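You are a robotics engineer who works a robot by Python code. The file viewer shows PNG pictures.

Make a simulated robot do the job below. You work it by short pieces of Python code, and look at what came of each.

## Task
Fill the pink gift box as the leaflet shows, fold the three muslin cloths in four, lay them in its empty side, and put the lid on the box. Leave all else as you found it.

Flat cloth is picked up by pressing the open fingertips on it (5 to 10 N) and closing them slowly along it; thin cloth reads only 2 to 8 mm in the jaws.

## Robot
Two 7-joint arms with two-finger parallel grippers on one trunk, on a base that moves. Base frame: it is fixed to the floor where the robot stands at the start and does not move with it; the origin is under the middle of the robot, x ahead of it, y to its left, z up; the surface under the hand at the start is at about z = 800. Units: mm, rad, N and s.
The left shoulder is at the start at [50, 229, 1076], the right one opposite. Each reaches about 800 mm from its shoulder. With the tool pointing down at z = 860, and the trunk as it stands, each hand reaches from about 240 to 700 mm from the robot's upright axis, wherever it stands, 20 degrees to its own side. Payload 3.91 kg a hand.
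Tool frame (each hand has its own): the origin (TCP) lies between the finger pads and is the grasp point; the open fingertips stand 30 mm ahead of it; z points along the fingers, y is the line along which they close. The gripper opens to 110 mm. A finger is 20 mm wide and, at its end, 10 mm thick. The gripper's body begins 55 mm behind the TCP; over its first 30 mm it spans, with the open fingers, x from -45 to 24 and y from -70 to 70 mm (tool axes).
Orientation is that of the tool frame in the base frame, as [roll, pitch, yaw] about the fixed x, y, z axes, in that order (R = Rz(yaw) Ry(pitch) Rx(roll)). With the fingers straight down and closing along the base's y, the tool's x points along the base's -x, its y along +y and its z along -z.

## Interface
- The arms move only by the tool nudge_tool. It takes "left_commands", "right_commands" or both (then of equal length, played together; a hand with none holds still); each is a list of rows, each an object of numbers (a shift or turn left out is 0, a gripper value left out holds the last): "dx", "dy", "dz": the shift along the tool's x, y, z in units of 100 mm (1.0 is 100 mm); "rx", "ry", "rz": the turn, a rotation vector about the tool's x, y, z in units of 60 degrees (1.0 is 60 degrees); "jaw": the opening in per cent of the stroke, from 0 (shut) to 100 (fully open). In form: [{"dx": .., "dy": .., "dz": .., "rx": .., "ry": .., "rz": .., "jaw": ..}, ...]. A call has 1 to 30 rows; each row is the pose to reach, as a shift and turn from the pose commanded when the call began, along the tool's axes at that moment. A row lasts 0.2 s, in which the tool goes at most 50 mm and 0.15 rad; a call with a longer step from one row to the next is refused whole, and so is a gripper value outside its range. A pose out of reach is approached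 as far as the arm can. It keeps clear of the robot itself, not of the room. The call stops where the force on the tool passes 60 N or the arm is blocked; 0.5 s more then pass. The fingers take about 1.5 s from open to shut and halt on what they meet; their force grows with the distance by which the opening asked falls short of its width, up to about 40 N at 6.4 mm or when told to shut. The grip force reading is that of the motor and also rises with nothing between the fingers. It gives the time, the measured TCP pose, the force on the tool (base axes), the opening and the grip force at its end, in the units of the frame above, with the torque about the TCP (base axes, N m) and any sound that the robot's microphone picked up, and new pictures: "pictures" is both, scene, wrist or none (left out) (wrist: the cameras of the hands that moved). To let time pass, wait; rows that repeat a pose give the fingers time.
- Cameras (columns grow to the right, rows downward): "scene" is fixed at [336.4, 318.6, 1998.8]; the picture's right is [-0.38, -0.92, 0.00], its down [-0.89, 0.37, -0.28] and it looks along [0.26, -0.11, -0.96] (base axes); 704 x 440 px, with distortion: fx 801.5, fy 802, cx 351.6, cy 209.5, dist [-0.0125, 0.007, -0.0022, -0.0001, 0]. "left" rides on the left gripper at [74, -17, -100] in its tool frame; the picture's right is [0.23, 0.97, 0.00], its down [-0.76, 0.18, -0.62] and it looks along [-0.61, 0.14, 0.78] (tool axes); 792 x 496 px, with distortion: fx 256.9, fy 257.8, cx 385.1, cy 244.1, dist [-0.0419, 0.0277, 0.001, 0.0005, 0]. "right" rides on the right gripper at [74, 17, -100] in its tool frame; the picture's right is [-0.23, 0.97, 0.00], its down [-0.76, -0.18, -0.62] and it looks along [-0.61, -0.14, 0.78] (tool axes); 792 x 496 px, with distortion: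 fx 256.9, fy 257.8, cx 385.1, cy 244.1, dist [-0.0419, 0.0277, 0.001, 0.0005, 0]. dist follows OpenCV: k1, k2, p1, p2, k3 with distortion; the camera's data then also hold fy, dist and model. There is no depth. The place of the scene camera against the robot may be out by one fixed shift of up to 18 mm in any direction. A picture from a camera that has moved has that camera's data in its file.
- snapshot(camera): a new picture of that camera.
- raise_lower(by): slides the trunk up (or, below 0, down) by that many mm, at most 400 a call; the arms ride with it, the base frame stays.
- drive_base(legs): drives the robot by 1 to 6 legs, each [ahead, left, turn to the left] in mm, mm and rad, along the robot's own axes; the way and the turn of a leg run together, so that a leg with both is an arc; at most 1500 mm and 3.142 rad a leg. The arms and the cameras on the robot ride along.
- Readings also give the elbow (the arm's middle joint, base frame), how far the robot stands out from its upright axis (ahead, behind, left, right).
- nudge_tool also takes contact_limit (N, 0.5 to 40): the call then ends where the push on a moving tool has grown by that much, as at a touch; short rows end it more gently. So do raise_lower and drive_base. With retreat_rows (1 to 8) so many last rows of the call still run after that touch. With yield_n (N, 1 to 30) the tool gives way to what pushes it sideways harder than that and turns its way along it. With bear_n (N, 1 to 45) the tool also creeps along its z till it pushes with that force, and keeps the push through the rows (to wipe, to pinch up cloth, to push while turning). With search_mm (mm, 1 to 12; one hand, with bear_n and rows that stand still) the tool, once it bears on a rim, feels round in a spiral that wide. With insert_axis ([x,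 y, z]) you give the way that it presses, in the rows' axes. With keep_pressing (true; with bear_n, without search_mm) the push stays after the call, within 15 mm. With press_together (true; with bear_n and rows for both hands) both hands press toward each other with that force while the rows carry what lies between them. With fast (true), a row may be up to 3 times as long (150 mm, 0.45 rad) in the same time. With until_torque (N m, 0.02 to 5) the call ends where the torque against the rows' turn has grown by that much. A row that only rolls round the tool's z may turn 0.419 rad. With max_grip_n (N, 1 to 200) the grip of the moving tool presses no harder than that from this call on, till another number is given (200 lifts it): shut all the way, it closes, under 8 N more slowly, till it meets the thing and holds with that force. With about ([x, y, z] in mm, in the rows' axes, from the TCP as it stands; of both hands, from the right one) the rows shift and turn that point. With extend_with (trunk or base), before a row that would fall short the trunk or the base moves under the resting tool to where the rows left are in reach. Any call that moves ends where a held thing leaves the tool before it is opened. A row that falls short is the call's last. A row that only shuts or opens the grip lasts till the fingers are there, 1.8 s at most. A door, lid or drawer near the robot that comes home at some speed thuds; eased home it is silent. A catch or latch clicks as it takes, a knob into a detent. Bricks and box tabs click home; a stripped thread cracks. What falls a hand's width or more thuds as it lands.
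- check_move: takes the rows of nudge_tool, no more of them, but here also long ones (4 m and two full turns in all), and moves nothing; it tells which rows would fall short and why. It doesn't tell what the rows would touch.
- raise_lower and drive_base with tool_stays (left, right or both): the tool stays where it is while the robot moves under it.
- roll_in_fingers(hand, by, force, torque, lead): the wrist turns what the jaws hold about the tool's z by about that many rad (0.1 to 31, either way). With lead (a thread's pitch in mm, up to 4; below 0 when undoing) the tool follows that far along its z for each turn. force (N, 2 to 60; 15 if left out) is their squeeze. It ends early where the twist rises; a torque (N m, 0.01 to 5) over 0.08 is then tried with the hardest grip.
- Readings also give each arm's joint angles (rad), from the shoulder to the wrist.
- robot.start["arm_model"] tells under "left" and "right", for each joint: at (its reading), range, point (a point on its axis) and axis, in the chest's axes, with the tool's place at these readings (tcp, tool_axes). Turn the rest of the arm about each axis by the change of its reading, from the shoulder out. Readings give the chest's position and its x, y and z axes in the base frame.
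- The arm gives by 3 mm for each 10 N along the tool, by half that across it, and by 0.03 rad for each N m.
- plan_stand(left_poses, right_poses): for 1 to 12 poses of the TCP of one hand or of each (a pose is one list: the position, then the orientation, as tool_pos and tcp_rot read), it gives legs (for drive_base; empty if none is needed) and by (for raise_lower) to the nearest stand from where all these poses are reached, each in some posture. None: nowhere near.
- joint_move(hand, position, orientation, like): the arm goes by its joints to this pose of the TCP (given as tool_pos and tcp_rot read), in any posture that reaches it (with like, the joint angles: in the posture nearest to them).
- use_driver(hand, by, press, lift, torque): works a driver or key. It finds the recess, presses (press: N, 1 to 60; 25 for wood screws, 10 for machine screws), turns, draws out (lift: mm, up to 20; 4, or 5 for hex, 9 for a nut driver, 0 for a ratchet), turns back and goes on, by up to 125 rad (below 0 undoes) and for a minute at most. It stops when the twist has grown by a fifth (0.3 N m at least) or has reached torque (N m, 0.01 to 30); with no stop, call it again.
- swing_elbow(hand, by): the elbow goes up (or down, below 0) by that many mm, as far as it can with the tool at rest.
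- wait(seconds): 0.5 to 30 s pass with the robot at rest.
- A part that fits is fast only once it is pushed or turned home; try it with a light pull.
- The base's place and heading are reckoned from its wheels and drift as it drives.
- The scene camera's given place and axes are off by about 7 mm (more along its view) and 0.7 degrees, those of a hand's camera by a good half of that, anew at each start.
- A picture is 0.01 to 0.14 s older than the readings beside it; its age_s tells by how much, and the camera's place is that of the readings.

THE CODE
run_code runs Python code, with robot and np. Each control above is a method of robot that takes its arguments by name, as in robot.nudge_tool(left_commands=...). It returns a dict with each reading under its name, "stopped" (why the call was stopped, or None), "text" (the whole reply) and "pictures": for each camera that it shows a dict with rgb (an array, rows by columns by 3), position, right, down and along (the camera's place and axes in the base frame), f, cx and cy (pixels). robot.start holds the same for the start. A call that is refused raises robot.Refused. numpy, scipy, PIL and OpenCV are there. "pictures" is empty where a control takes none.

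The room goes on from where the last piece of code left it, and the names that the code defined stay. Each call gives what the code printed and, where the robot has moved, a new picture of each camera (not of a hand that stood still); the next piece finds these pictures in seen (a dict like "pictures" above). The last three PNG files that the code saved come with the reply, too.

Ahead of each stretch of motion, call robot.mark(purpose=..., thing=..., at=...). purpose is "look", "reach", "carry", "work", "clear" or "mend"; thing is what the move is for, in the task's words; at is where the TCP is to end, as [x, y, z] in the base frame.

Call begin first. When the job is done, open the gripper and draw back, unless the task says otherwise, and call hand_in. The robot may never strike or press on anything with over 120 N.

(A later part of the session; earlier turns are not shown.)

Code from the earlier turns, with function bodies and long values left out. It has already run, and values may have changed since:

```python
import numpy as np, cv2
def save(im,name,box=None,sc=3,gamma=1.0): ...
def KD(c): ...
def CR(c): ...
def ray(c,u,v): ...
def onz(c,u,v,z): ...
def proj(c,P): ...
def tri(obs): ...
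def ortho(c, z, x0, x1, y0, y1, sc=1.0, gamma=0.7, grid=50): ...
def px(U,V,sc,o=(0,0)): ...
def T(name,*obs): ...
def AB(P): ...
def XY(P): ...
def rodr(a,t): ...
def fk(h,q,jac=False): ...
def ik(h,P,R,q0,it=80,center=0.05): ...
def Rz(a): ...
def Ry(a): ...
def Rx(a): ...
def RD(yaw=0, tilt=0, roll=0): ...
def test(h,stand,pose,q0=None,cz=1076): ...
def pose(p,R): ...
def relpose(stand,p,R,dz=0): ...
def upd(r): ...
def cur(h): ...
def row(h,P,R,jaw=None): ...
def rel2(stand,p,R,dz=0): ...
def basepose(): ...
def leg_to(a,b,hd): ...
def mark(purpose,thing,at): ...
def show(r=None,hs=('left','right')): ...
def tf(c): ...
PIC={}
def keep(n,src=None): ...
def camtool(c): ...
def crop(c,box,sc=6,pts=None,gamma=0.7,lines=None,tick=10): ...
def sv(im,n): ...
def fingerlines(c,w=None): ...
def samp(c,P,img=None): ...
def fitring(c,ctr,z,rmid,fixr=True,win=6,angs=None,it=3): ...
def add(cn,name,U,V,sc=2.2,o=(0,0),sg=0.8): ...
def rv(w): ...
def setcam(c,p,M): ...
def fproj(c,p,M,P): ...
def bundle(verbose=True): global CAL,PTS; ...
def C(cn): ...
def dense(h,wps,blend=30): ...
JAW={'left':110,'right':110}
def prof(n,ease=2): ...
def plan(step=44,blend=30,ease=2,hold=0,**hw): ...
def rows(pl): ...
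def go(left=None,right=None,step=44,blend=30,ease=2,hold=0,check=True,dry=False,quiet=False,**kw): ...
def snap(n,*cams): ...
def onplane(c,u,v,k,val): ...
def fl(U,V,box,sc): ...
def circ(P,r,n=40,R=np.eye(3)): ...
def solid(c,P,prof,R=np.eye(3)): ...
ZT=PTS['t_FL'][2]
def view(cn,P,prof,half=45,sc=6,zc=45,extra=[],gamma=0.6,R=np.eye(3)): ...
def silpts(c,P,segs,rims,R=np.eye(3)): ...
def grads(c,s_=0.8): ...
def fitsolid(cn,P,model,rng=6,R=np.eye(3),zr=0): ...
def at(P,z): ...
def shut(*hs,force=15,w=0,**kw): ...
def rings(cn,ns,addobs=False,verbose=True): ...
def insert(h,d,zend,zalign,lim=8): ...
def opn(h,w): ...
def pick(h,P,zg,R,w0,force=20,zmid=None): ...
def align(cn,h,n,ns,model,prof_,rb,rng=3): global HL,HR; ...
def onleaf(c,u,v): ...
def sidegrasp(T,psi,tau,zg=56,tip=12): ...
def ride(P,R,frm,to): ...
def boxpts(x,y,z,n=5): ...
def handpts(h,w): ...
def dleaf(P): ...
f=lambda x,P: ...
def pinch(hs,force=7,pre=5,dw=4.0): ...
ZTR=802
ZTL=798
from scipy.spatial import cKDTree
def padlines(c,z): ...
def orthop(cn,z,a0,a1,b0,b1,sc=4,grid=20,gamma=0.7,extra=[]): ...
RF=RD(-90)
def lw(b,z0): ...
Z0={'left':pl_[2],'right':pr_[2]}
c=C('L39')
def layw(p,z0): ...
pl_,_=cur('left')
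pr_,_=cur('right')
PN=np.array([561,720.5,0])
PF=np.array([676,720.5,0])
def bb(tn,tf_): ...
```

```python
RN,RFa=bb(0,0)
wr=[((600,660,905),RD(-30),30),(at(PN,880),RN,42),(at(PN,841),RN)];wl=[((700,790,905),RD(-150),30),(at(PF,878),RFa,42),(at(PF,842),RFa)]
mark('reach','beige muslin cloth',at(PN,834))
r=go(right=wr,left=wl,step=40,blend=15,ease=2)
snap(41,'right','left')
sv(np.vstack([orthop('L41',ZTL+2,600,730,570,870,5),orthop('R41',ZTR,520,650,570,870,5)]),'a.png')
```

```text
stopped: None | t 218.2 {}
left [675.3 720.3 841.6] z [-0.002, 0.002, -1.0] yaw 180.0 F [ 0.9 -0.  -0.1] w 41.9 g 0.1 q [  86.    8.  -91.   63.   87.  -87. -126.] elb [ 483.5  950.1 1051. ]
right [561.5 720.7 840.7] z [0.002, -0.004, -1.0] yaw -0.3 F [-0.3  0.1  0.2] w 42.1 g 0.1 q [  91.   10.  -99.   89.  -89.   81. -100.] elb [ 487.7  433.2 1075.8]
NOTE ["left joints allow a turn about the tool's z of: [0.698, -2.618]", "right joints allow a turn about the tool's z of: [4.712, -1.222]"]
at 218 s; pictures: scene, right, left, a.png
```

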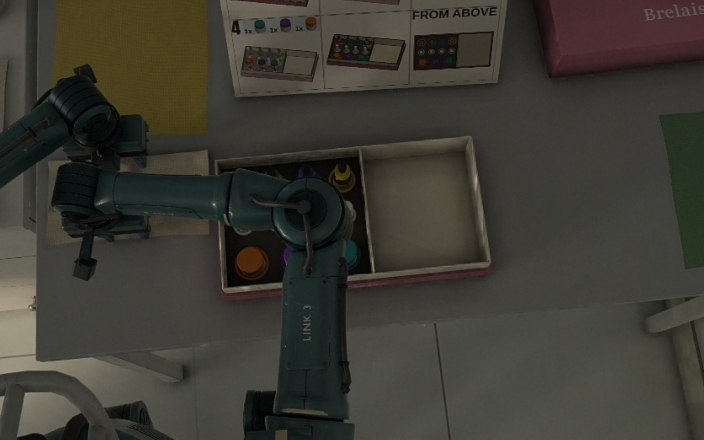

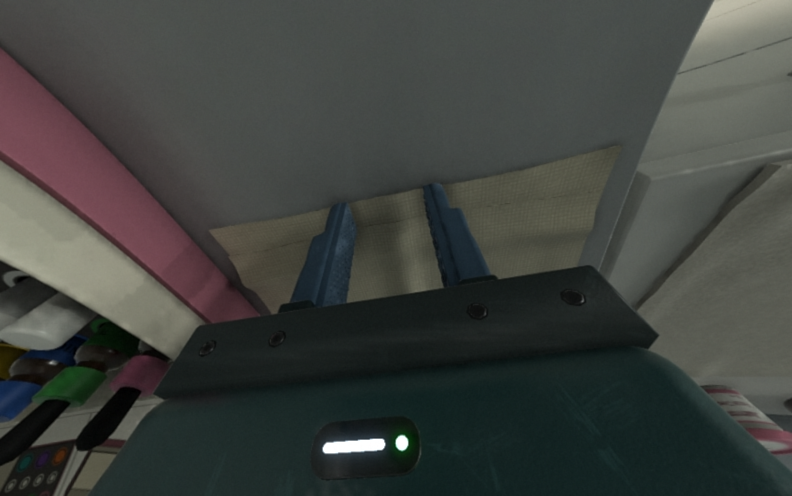

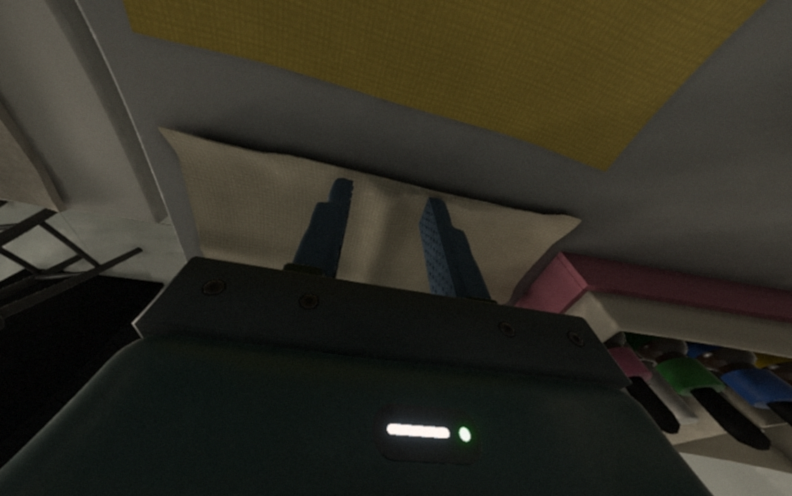

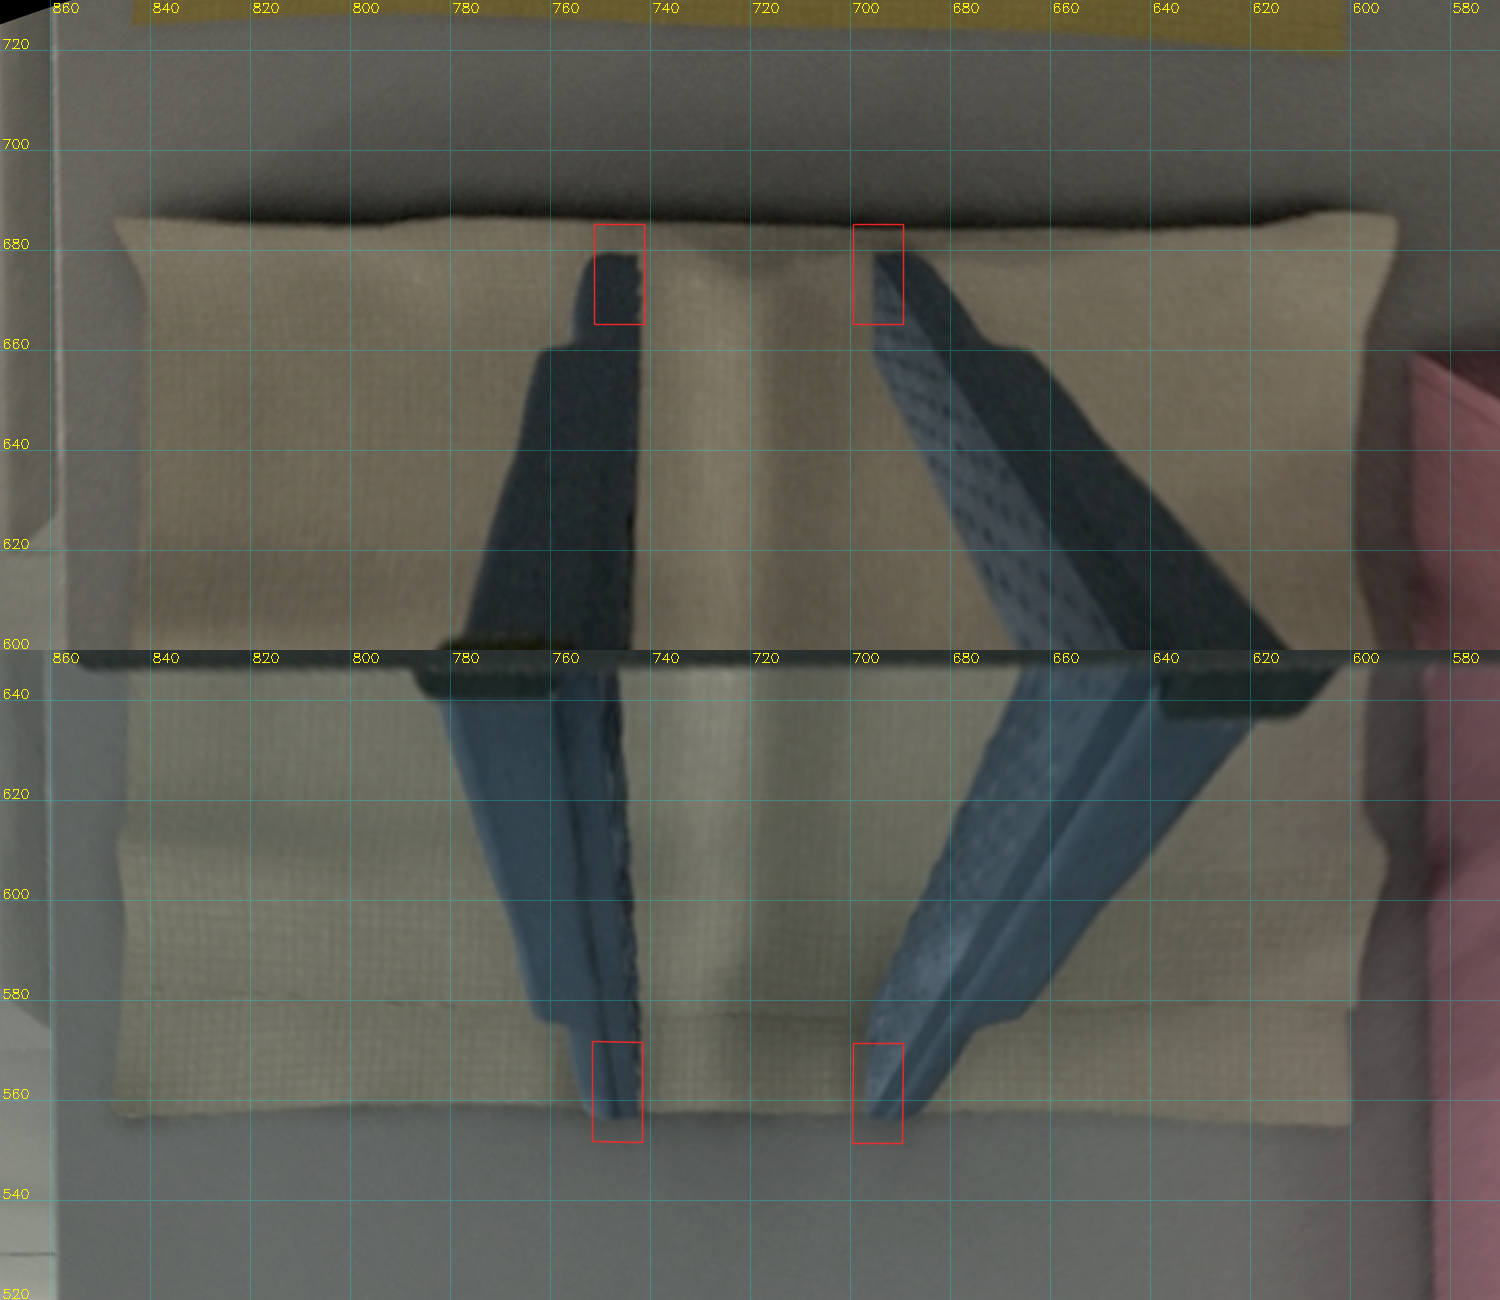

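```python
def pinch(hs,force=7,pre=5,dw=4.0,shift=None):
    cm={}
    n=int(np.ceil(max(JAW[h] for h in hs)/dw))
    for h in hs:
        ws=np.linspace(JAW[h],0,n+1)[1:];b={}
        if shift and h in shift:
            v=cur(h)[1].T@np.r_[shift[h],0]/100;b=dict(dx=float(v[0]),dy=float(v[1]))
        cm[h+'_commands']=[dict(b,dz=0.0)]*pre+[dict(b,jaw=float(w/1.1)) for w in ws]+[dict(b,jaw=0)]
    r=upd(robot.nudge_tool(**cm,bear_n=force,max_grip_n=200))
    for h in hs:JAW[h]=0
    show(r,hs);return r
mark('work','beige muslin cloth',at(PN,834))
r=pinch(['left','right'],force=7,pre=6,shift={'right':(1,2),'left':(1,0)})
snap(42,'left','right')
pl_,_=cur('left');pr_,_=cur('right');Z0={'left':pl_[2],'right':pr_[2]}
r=go(left=[(pl_+[0,0,38],RFa)],right=[(pr_+[0,0,38],RN)],step=14,ease=1)
```

```text
stopped: None | t 224.3 {}
left [676.5 720.  829. ] z [0.0, -0.004, -1.0] yaw -179.9 F [ 0.5 -0.7  6.1] w 2.3 g 40.1 q [  84.    8.  -91.   61.   86.  -86. -127.] elb [ 482.9  949.  1042.8]
right [562.  723.1 833.6] z [0.005, -0.004, -1.0] yaw -0.1 F [-0.5  0.3  7.6] w 1.8 g 40.2 q [  90.   10.  -99.   89.  -90.   81. -100.] elb [ 487.6  436.4 1071.9]
stopped: None | t 225.5 {}
left [676.4 720.1 863.1] z [-0.002, 0.008, -1.0] yaw -179.9 F [ 0.3 -0.  -0.4] w 2.3 g 40.0 q [  87.    8.  -89.   63.   87.  -89. -126.] elb [ 484.5  950.3 1058.9]
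right [562.3 722.  867.7] z [-0.003, -0.002, -1.0] yaw -0.0 F [-0.  -0.3 -0.2] w 1.8 g 39.9 q [  93.   10.  -97.   89.  -87.   84. -101.] elb [ 487.6  433.1 1088.9]
NOTE ["left joints allow a turn about the tool's z of: [0.698, -5.236]", "right joints allow a turn about the tool's z of: [4.712, -1.222]"]
at 225 s; pictures: scene, right, left
```

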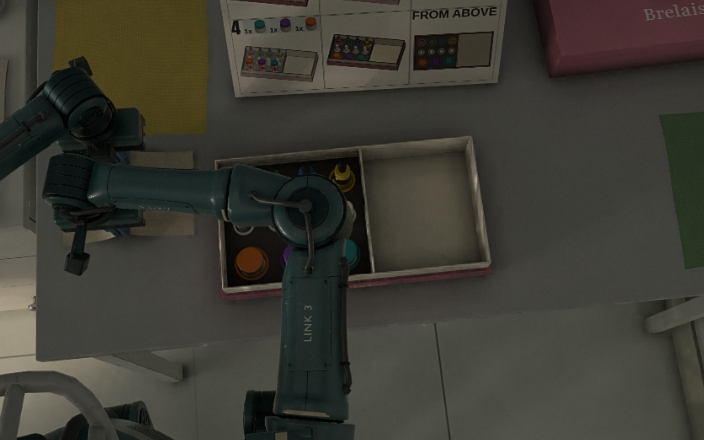

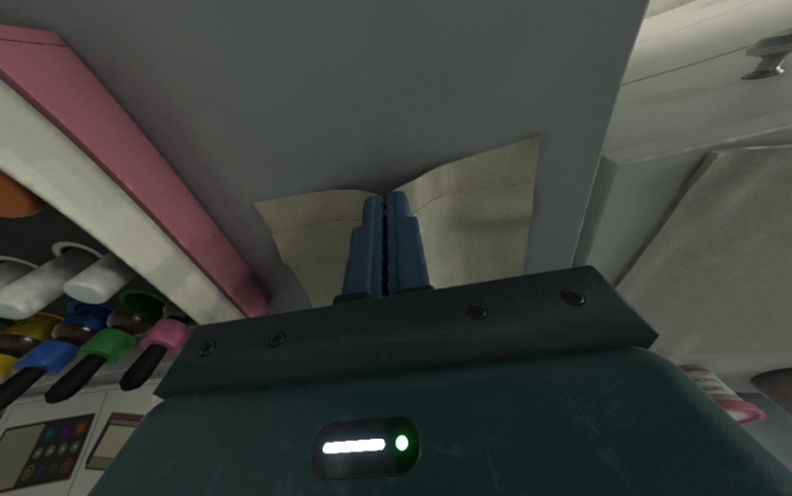

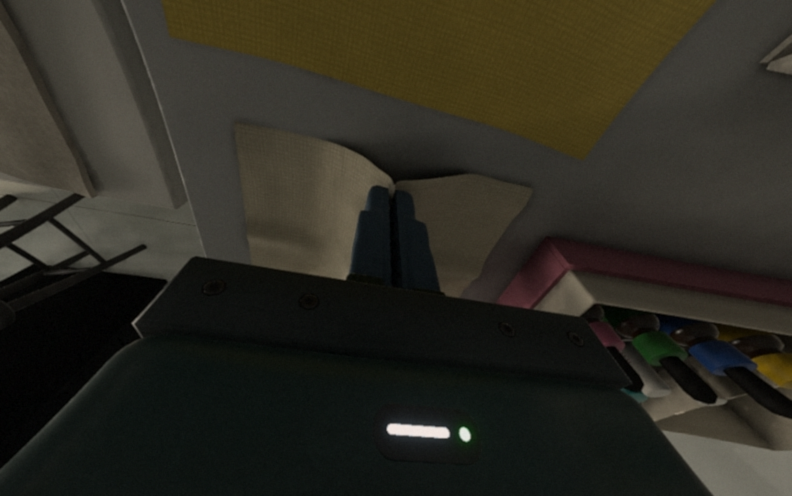

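```python
def pair(off,base=None):
    b=base or {'left':cur('left')[0],'right':cur('right')[0]}
    return b['left']+off,b['right']+off
B0={'left':at(pl_,Z0['left']),'right':at(pr_,Z0['right'])}
def both(offs,Rl,Rr,base,**kw):
    return go(left=[(base['left']+o,Rl) for o in offs],right=[(base['right']+o,Rr) for o in offs],**kw)
mark('carry','beige muslin cloth',B0['right']+[-66,0,232])
r=both(np.array([[0,0,130],[-66,0,232]]),RFa,RN,B0,step=22,blend=25)
```

```text
stopped: None | t 228.3 {}
left [ 610.1  720.9 1060.3] z [-0.002, -0.006, -1.0] yaw 179.7 F [ 1.  -0.3 -0.2] w 2.3 g 39.9 q [ 107.   12.  -83.   74.  104. -105. -116.] elb [ 468.5  973.6 1169. ]
right [ 497.3  723.7 1065.9] z [-0.003, -0.004, -1.0] yaw 0.1 F [ 0.1 -0.2 -0.1] w 1.8 g 40.1 q [111.  10. -81.  93. -68. 101. -93.] elb [ 465.3  431.9 1193.1]
NOTE ["left joints allow a turn about the tool's z of: [0.873, -5.411]", "right joints allow a turn about the tool's z of: [2.618, -1.396]"]
at 228 s; pictures: scene, right, left
```

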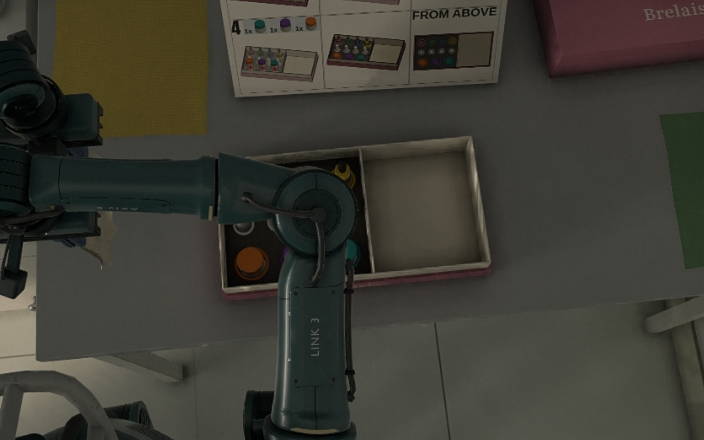

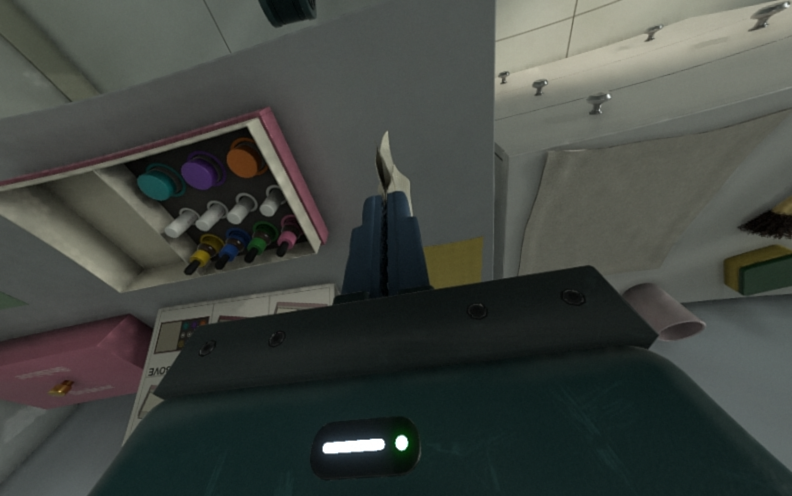

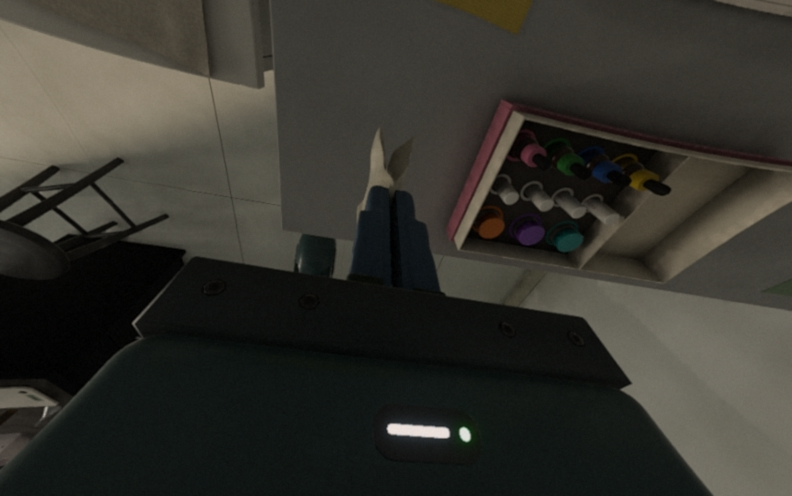

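```python
st5=(135,312,0.5)
mark('carry','beige muslin cloth',ride(*cur('right'),basepose(),st5)[0])
r=upd(robot.drive_base(legs=[leg_to(*st5)]));show(r);print(basepose())
snap(43,'left','right','scene')
sv(np.hstack([orthop('R43',862,430,690,150,420,3.2),orthop('L43',858,430,690,150,420,3.2)]),'a.png')
```

```text
stopped: None | t 232.3 {}
left [ 614.8  336.1 1061. ] z [-0.002, -0.004, -1.0] yaw 179.8 F [ 0.6 -0.4 -0.4] w 2.3 g 39.8 q [ 107.   12.  -83.   74.  104. -105. -116.] elb [ 470.8  588.7 1169. ]
right [ 501.   338.1 1066. ] z [-0.002, 0.006, -1.0] yaw 0.2 F [-0.1 -0.7  0. ] w 1.8 g 40.0 q [111.  11. -81.  94. -68. 100. -93.] elb [ 470.5   45.5 1192.9]
(np.float64(134.6826891762124), np.float64(310.8218512850468), np.float64(0.3437746770784911))
at 233 s; pictures: scene, right, left, a.png
```

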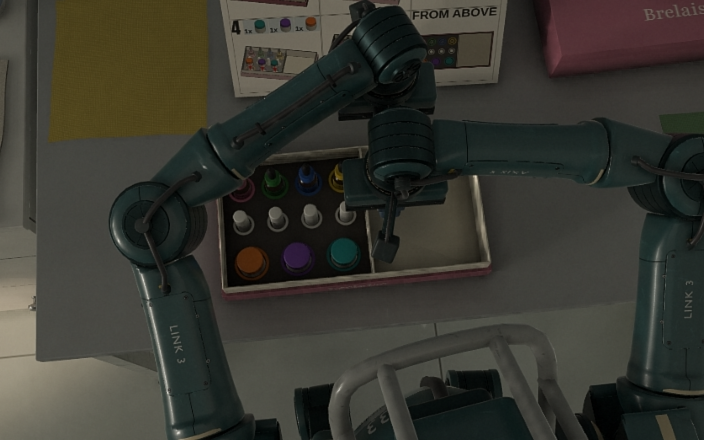

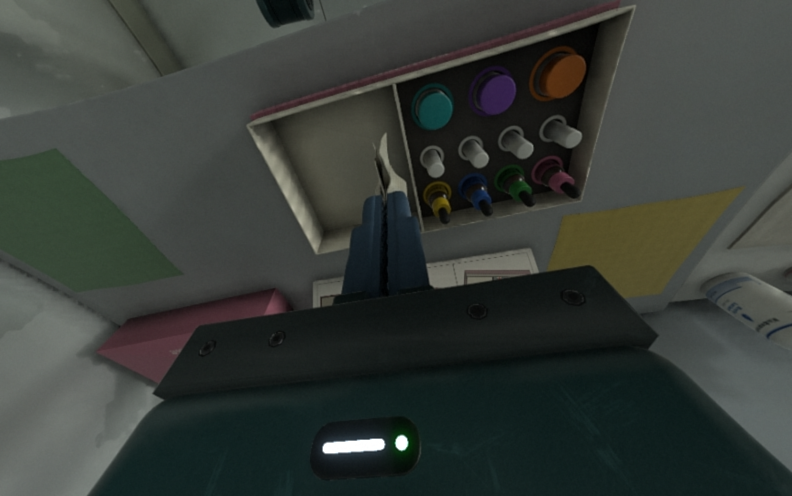

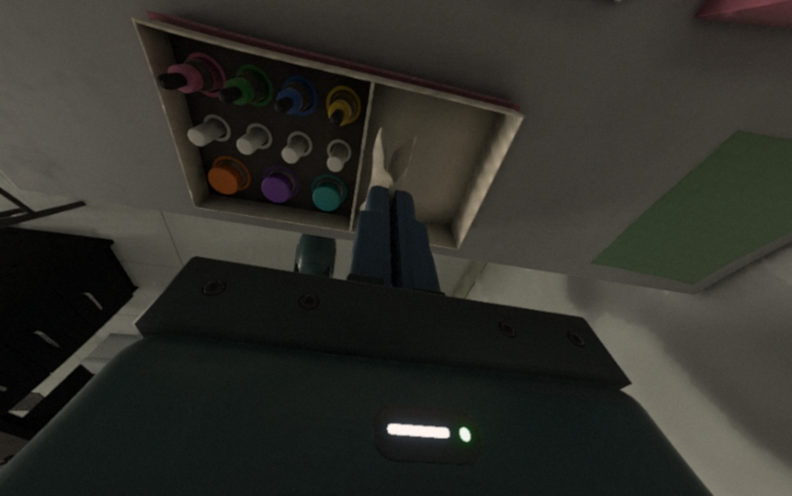

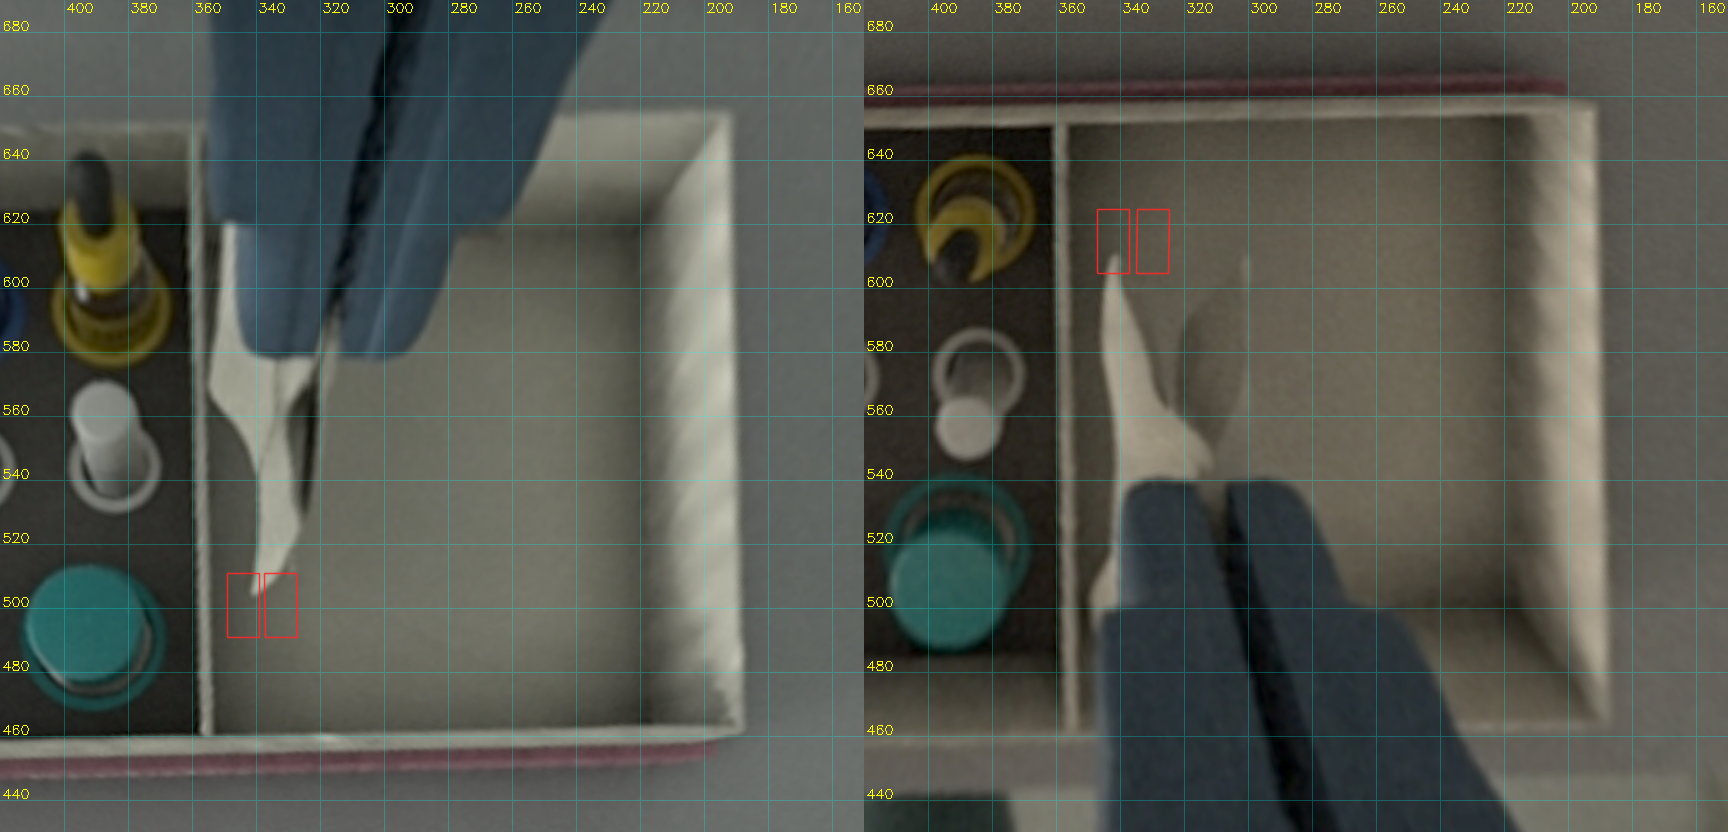

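```python
pl_,_=cur('left');pr_,_=cur('right')
BB={'left':np.array([pl_[0]-4,0,Z0['left']+4.5]),'right':np.array([pr_[0]-4,1.5,Z0['right']+4.5])}
mark('carry','beige muslin cloth',BB['right']+[0,222,8])
r=both(np.array([[0,337,124],[0,303,100],[0,222,8]]),RFa,RN,BB,step=15,blend=8,ease=2)
snap(44,'left','right','scene')
```

```text
stopped: None | t 237.6 {}
left [610.6 222.8 842.2] z [-0.0, -0.002, -1.0] yaw 179.8 F [ 0.3 -0.3 -0.1] w 2.3 g 39.8 q [  87.   -5.  -94.   65.   89.  -85. -111.] elb [ 486.   495.2 1059.1]
right [496.9 224.4 846.1] z [-0.002, -0.004, -1.0] yaw 0.1 F [-0.1  0.1 -0.2] w 1.8 g 39.5 q [  92.   33. -100.  118.  -93.   81.  -94.] elb [ 456.1  -69.1 1082.9]
NOTE ["left joints allow a turn about the tool's z of: [1.047, -4.887]", "right joints allow a turn about the tool's z of: [4.712, -1.222]"]
at 238 s; pictures: scene, right, left
```

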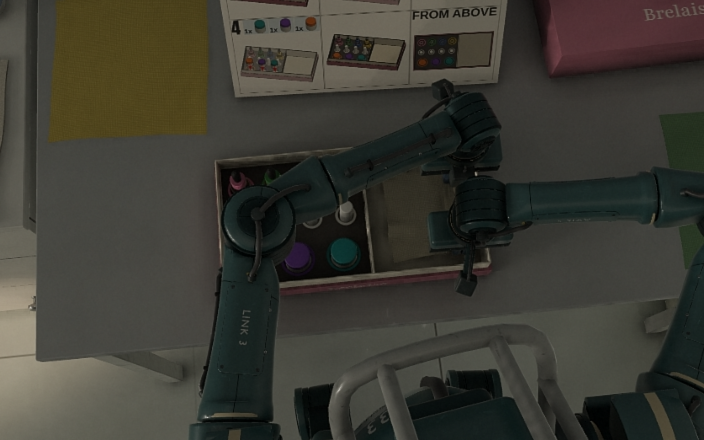

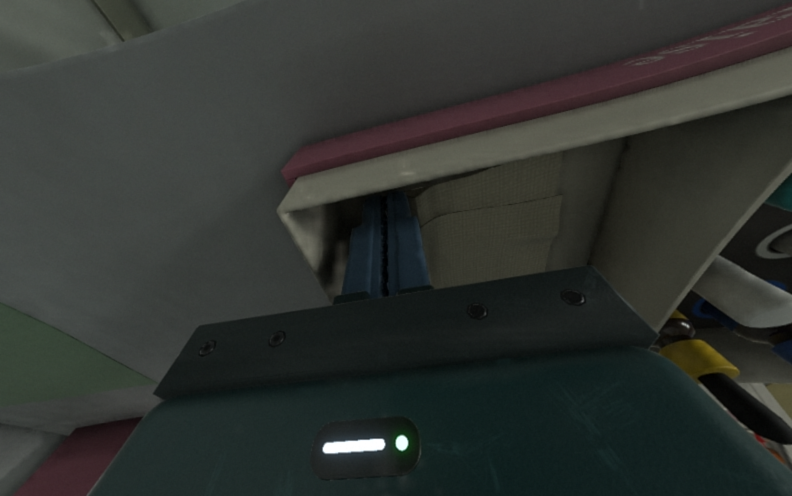

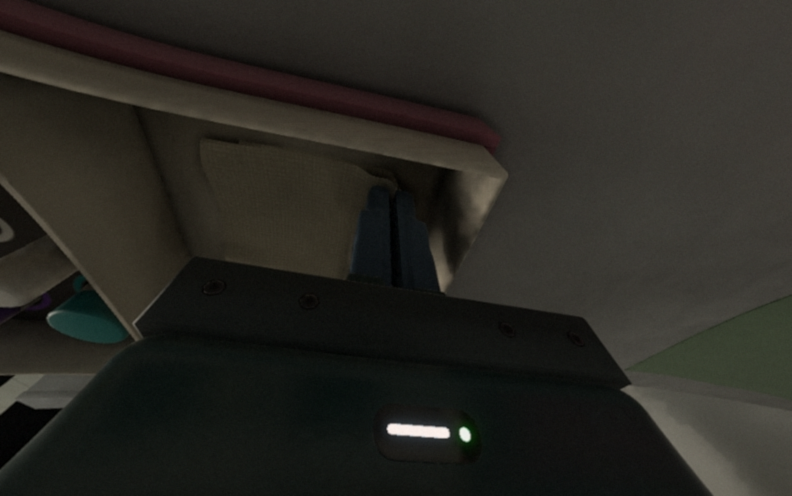

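```python
def gap(pl): return [round(cKDTree(handpts('right',a[2])@a[1].T+a[0]).query(handpts('left',b[2])@b[1].T+b[0])[0].min()) for a,b in zip(pl['right'],pl['left'])]
def opn2(w):
    r=upd(robot.nudge_tool(left_commands=[dict(jaw=w/1.1)],right_commands=[dict(jaw=w/1.1)]));JAW.update(left=w,right=w)
pl_,_=cur('left');pr_,_=cur('right')
mark('clear','beige muslin cloth',at(pr_,930))
opn2(14)
r=go(left=[(at(pl_,925),RFa)],right=[(at(pr_,930),RN)],step=22,quiet=True)
b0=basepose()[1]
wl=[((650,330,965),RD(-160)),((690,b0+108,965),RF)];wr=[((520,215,965),RD(-20)),((690,b0-62,965),RF)]
print(gap(plan(42,25,2,left=wl,right=wr)))
mark('reach','yellow muslin cloth',(690,b0-62,965))
r=go(left=wl,right=wr,step=42,blend=25)
st4=(138,694,0)
mark('reach','yellow muslin cloth',ride(*cur('right'),basepose(),st4)[0])
r=upd(robot.drive_base(legs=[leg_to(*st4)]));show(r);print(basepose())
snap(45,'left','right','scene')
sv(orthop('S45',806,440,680,160,380,4.5,gamma=0.6),'b.png')
sv(np.hstack([orthop('L45',ZTL,680,1020,700,880,3),orthop('R45',ZTR,680,1020,560,740,3)]),'a.png')
```

```text
NOTE ["left joints allow a turn about the tool's z of: [1.047, -4.887]", "right joints allow a turn about the tool's z of: [4.712, -1.222]"]
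[24, 26, 41, 49, 45, 43, 43, 39, 38, 27, 17, 14, 18, 25, 28]
stopped: None | t 248.1 {}
left [690.1 419.2 965.7] z [-0.001, 0.002, -1.0] yaw -90.1 F [ 0.2 -0.  -0.5] w 14.3 g 0.1 q [ 99.  19. -91.  67.  97. -96. -43.] elb [ 473.9  625.2 1124. ]
right [690.4 249.1 965.4] z [0.002, -0.007, -1.0] yaw -90.1 F [-0.1 -0.   0.2] w 13.8 g 0.0 q [102.  13. -96.  63. -78.  92. -39.] elb [ 483.7   31.6 1140.1]
NOTE ["left joints allow a turn about the tool's z of: [2.269, -3.665]", "right joints allow a turn about the tool's z of: [4.014, -2.269]"]
stopped: stopped in leg 1: the robot was blocked (the scanner: something stands in the base's way); the commanded pose is now the measured one | t 256.0 {}
left [693.3 791.8 965.8] z [-0.0, 0.0, -1.0] yaw -90.5 F [ 0.2 -0.1 -0.2] w 14.3 g 0.0 q [ 99.  19. -91.  67.  97. -96. -43.] elb [ 478.7  999.4 1123.9]
right [692.6 622.5 965.7] z [0.002, -0.007, -1.0] yaw -90.4 F [-0.4 -0.2  0.1] w 13.8 g 0.0 q [102.  13. -96.  64. -78.  92. -39.] elb [ 485.   406.4 1141.1]
(np.float64(135.22664220909678), np.float64(682.5759556539133), np.float64(0.4583662361046558))
at 256 s; pictures: scene, right, left, b.png, a.png
```

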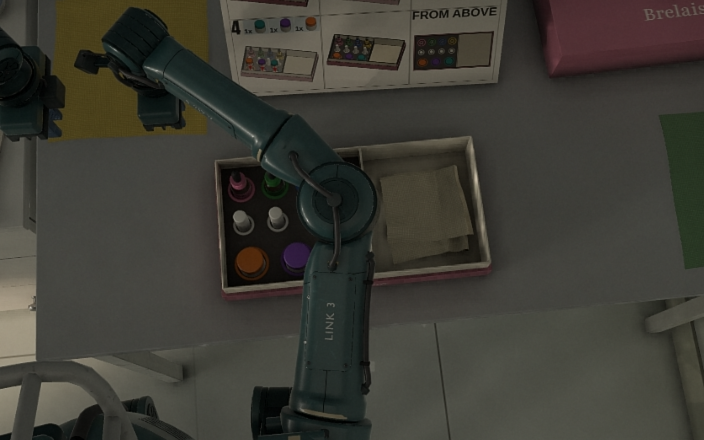

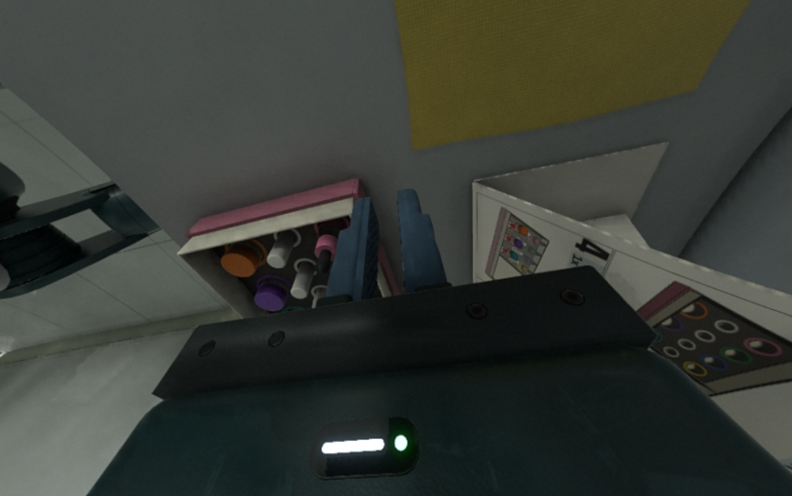

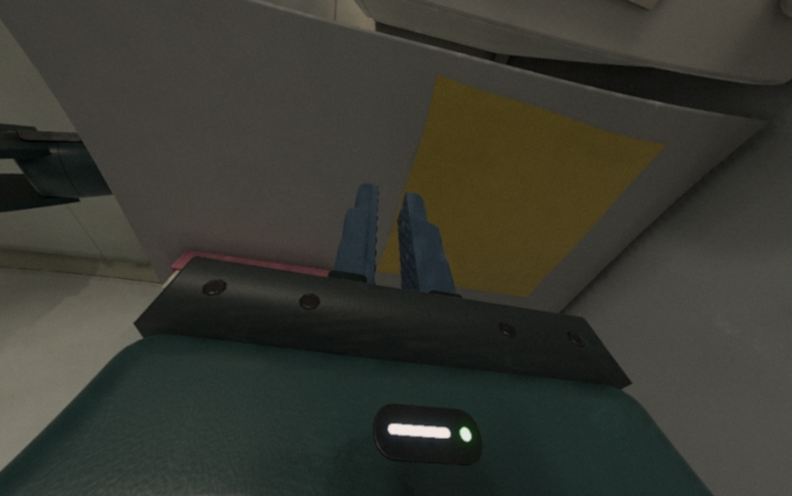

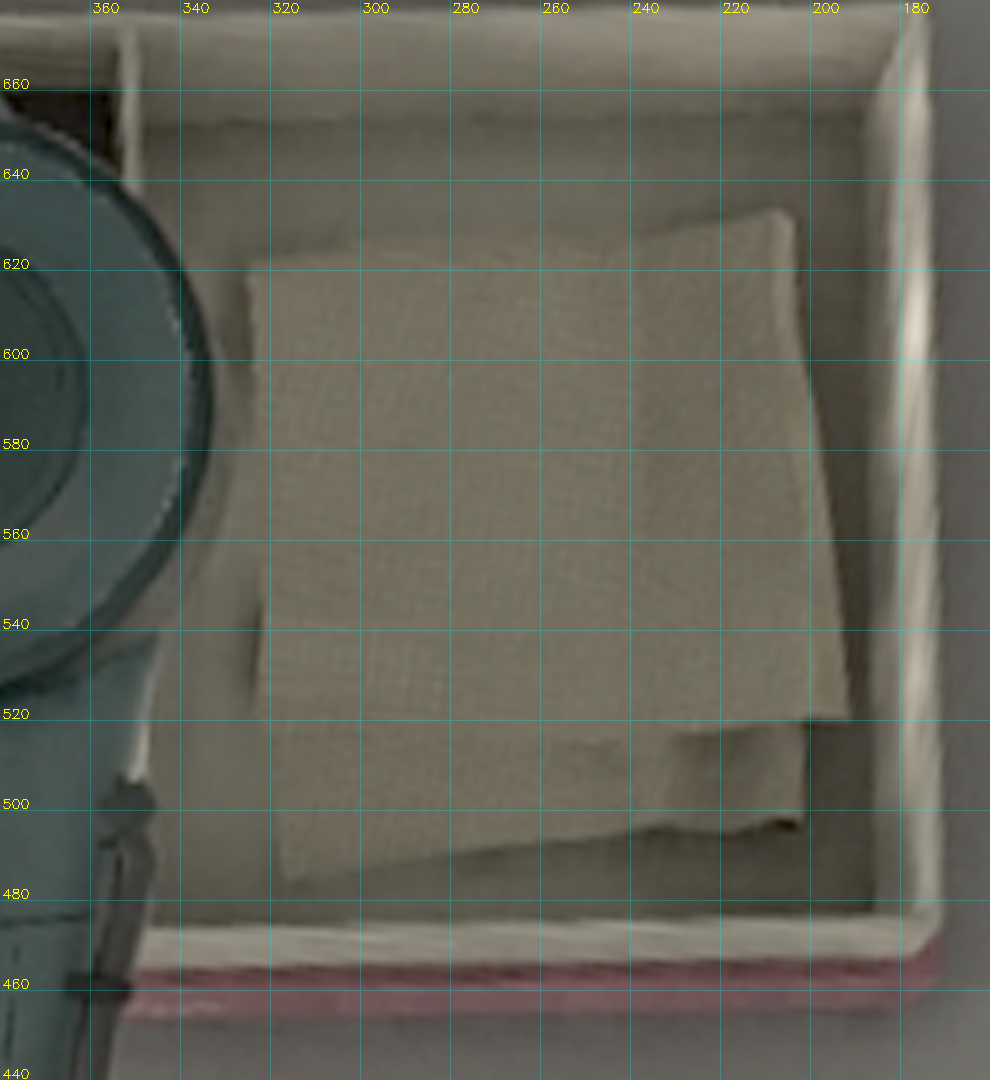

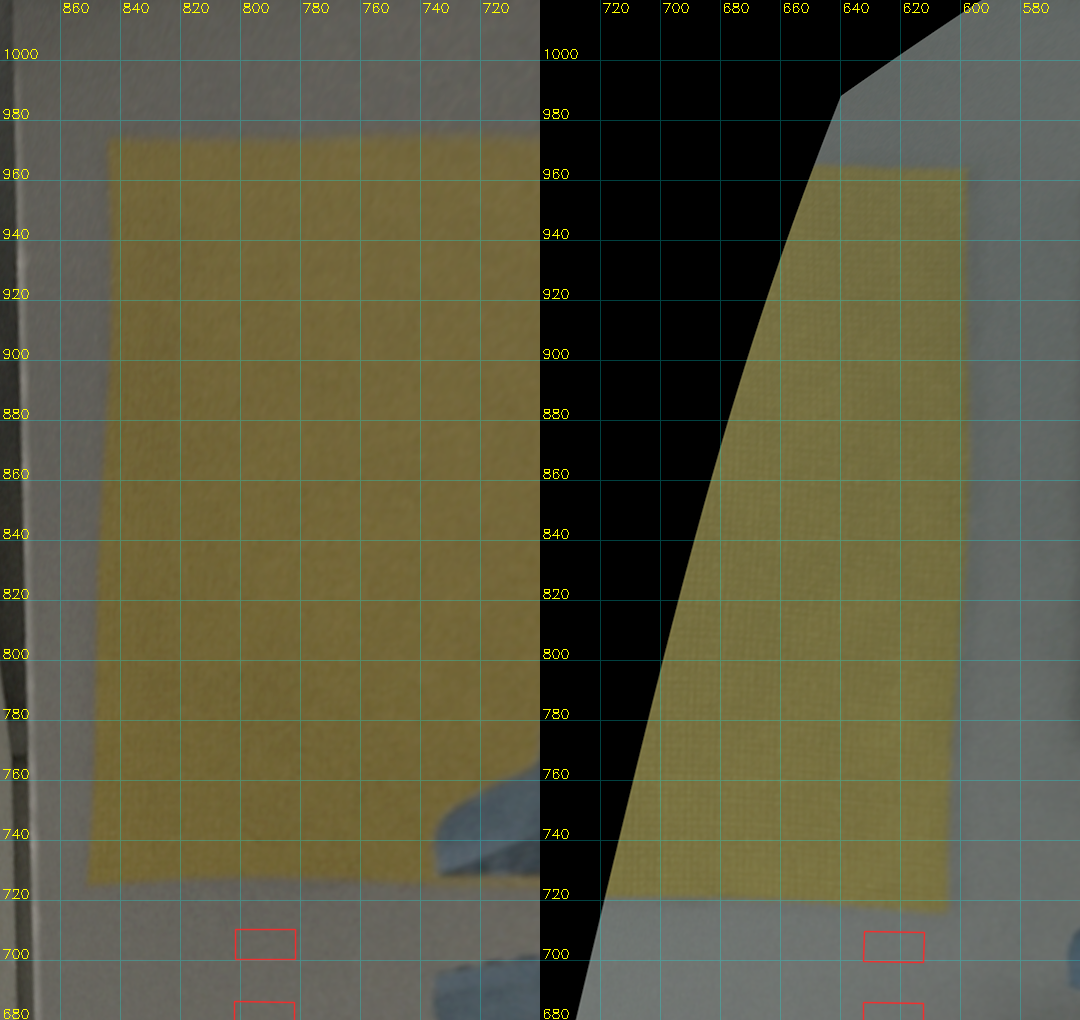

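```python
def enh(o,lo=1,hi=99.5):
    a,b=np.percentile(o[o.sum(-1)>0],[lo,hi]);return np.clip((o.astype(float)-a)/(b-a)*255,0,255).astype(np.uint8)
sv(np.vstack([orthop('L44',806,560,660,190,370,7,gamma=0.45),orthop('R44',810,470,570,190,370,7,gamma=0.55)]),'a.png')
acc=np.mean([robot.snapshot(camera='scene')['pictures']['scene']['rgb'].astype(float) for _ in range(12)],0)
im=acc[155:275,375:485];im=np.clip((im-55)/(105-55),0,1)*255
sv(cv2.resize(im.astype(np.uint8),None,fx=9,fy=9,interpolation=cv2.INTER_CUBIC),'b.png')
```

```text
at 256 s; pictures: a.png, b.png
```

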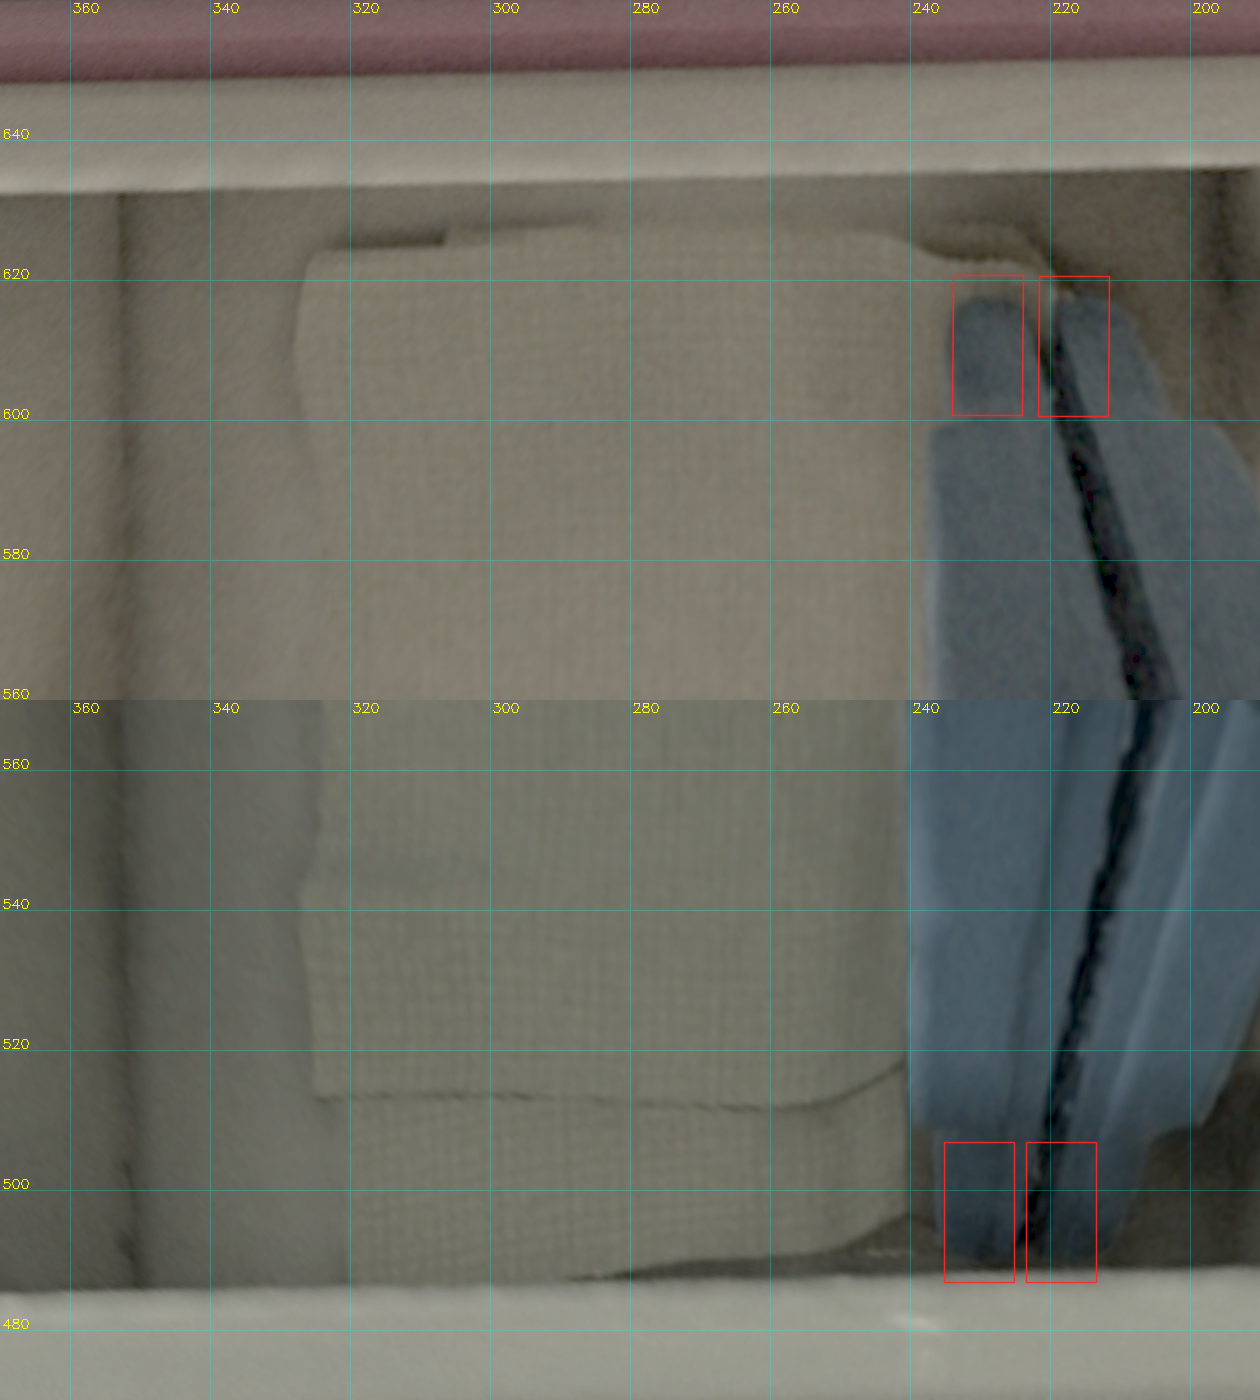

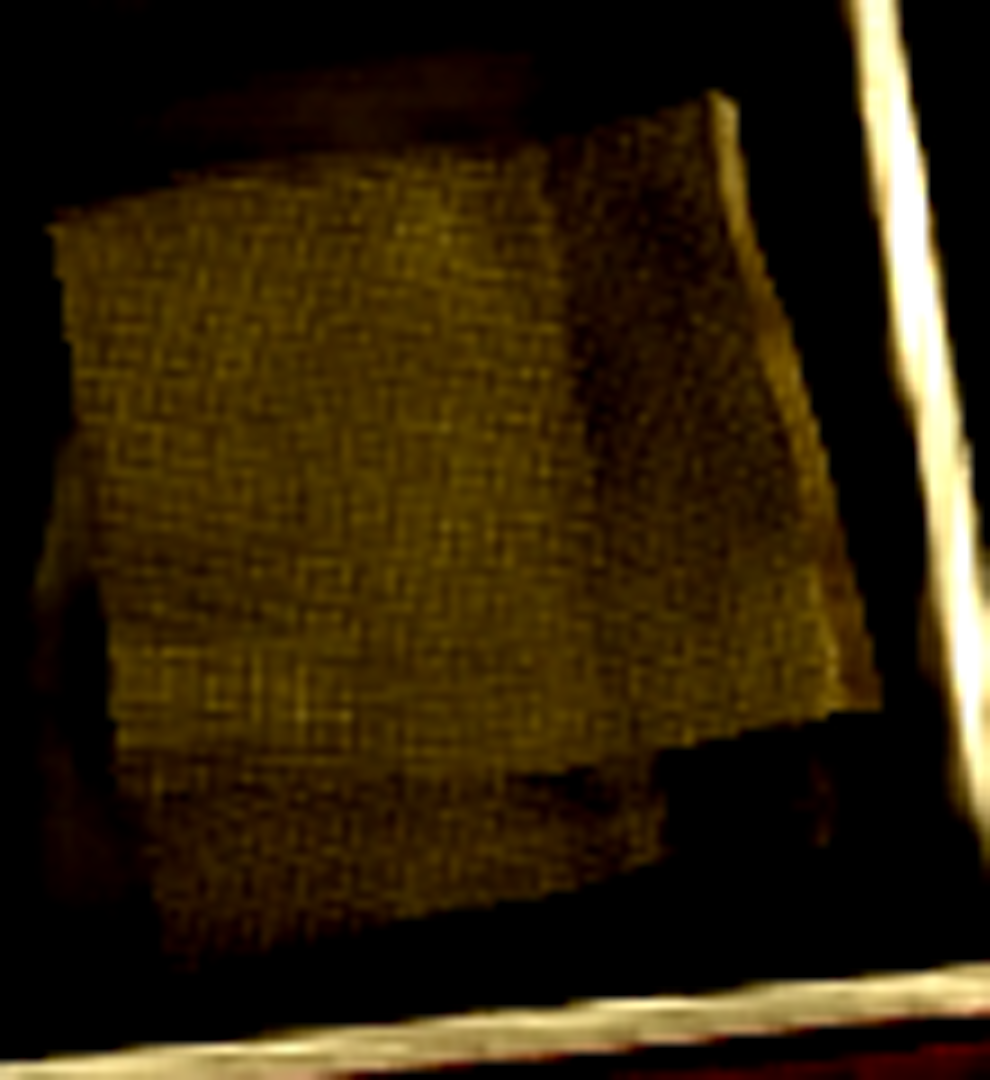

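```python
DR=np.array([739,645,0]);DL=np.array([745,812,0])
mark('reach','yellow muslin cloth',at(DR,836))
r=go(right=[(at(DR,880),RF,6),(at(DR,838),RF)],left=[(at(DL,876),RF,6),(at(DL,834),RF)],step=26,blend=20,ease=2)
def slide(dv,force=4,pre=4,n=20):
    cm={}
    for h,v in dv.items():
        v=cur(h)[1].T@np.r_[v,0]/100
        cm[h+'_commands']=[dict(dz=0.0)]*pre+[dict(dx=float(v[0]*u),dy=float(v[1]*u),dz=float(v[2]*u)) for u in prof(n,3)]
    r=upd(robot.nudge_tool(**cm,bear_n=force));show(r,list(dv));return r
mark('work','yellow muslin cloth',at(DR+[-292,0,0],833))
r=slide({'left':(-294,0),'right':(-290,0)},force=4,pre=4,n=20)
```

```text
stopped: None | t 258.0 {}
left [745.1 812.7 833.7] z [-0.006, 0.0, -1.0] yaw -90.3 F [ 1.  -0.2 -0.1] w 6.8 g 0.1 q [ 86.  13. -94.  47.  91. -84. -56.] elb [ 488.5  965.1 1057.1]
right [739.3 645.1 838.2] z [0.002, -0.0, -1.0] yaw -90.1 F [-0.3 -0.1 -0.2] w 7.0 g 0.1 q [  89.    1. -100.   40.  -83.   82.  -51.] elb [ 494.9  472.8 1065.9]
NOTE ["left joints allow a turn about the tool's z of: [1.92, -3.84]", "right joints allow a turn about the tool's z of: [3.84, -2.094]", 'stops so far: 1']
stopped: None | t 263.1 {}
left [452.  810.1 829.5] z [0.004, -0.005, -1.0] yaw -90.3 F [2.  0.6 4.3] w 6.8 g 0.1 q [ 82.  42. -95. 130.  79. -86.  -2.] elb [ 423.1 1109.3 1045. ]
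right [450.  644.7 833.2] z [0.007, 0.002, -1.0] yaw -90.1 F [1.  0.1 4.7] w 5.7 g 0.0 q [  93.   24. -104.  122.  -95.   78.   10.] elb [ 477.1  352.1 1087.2]
at 263 s; pictures: scene, right, left
```

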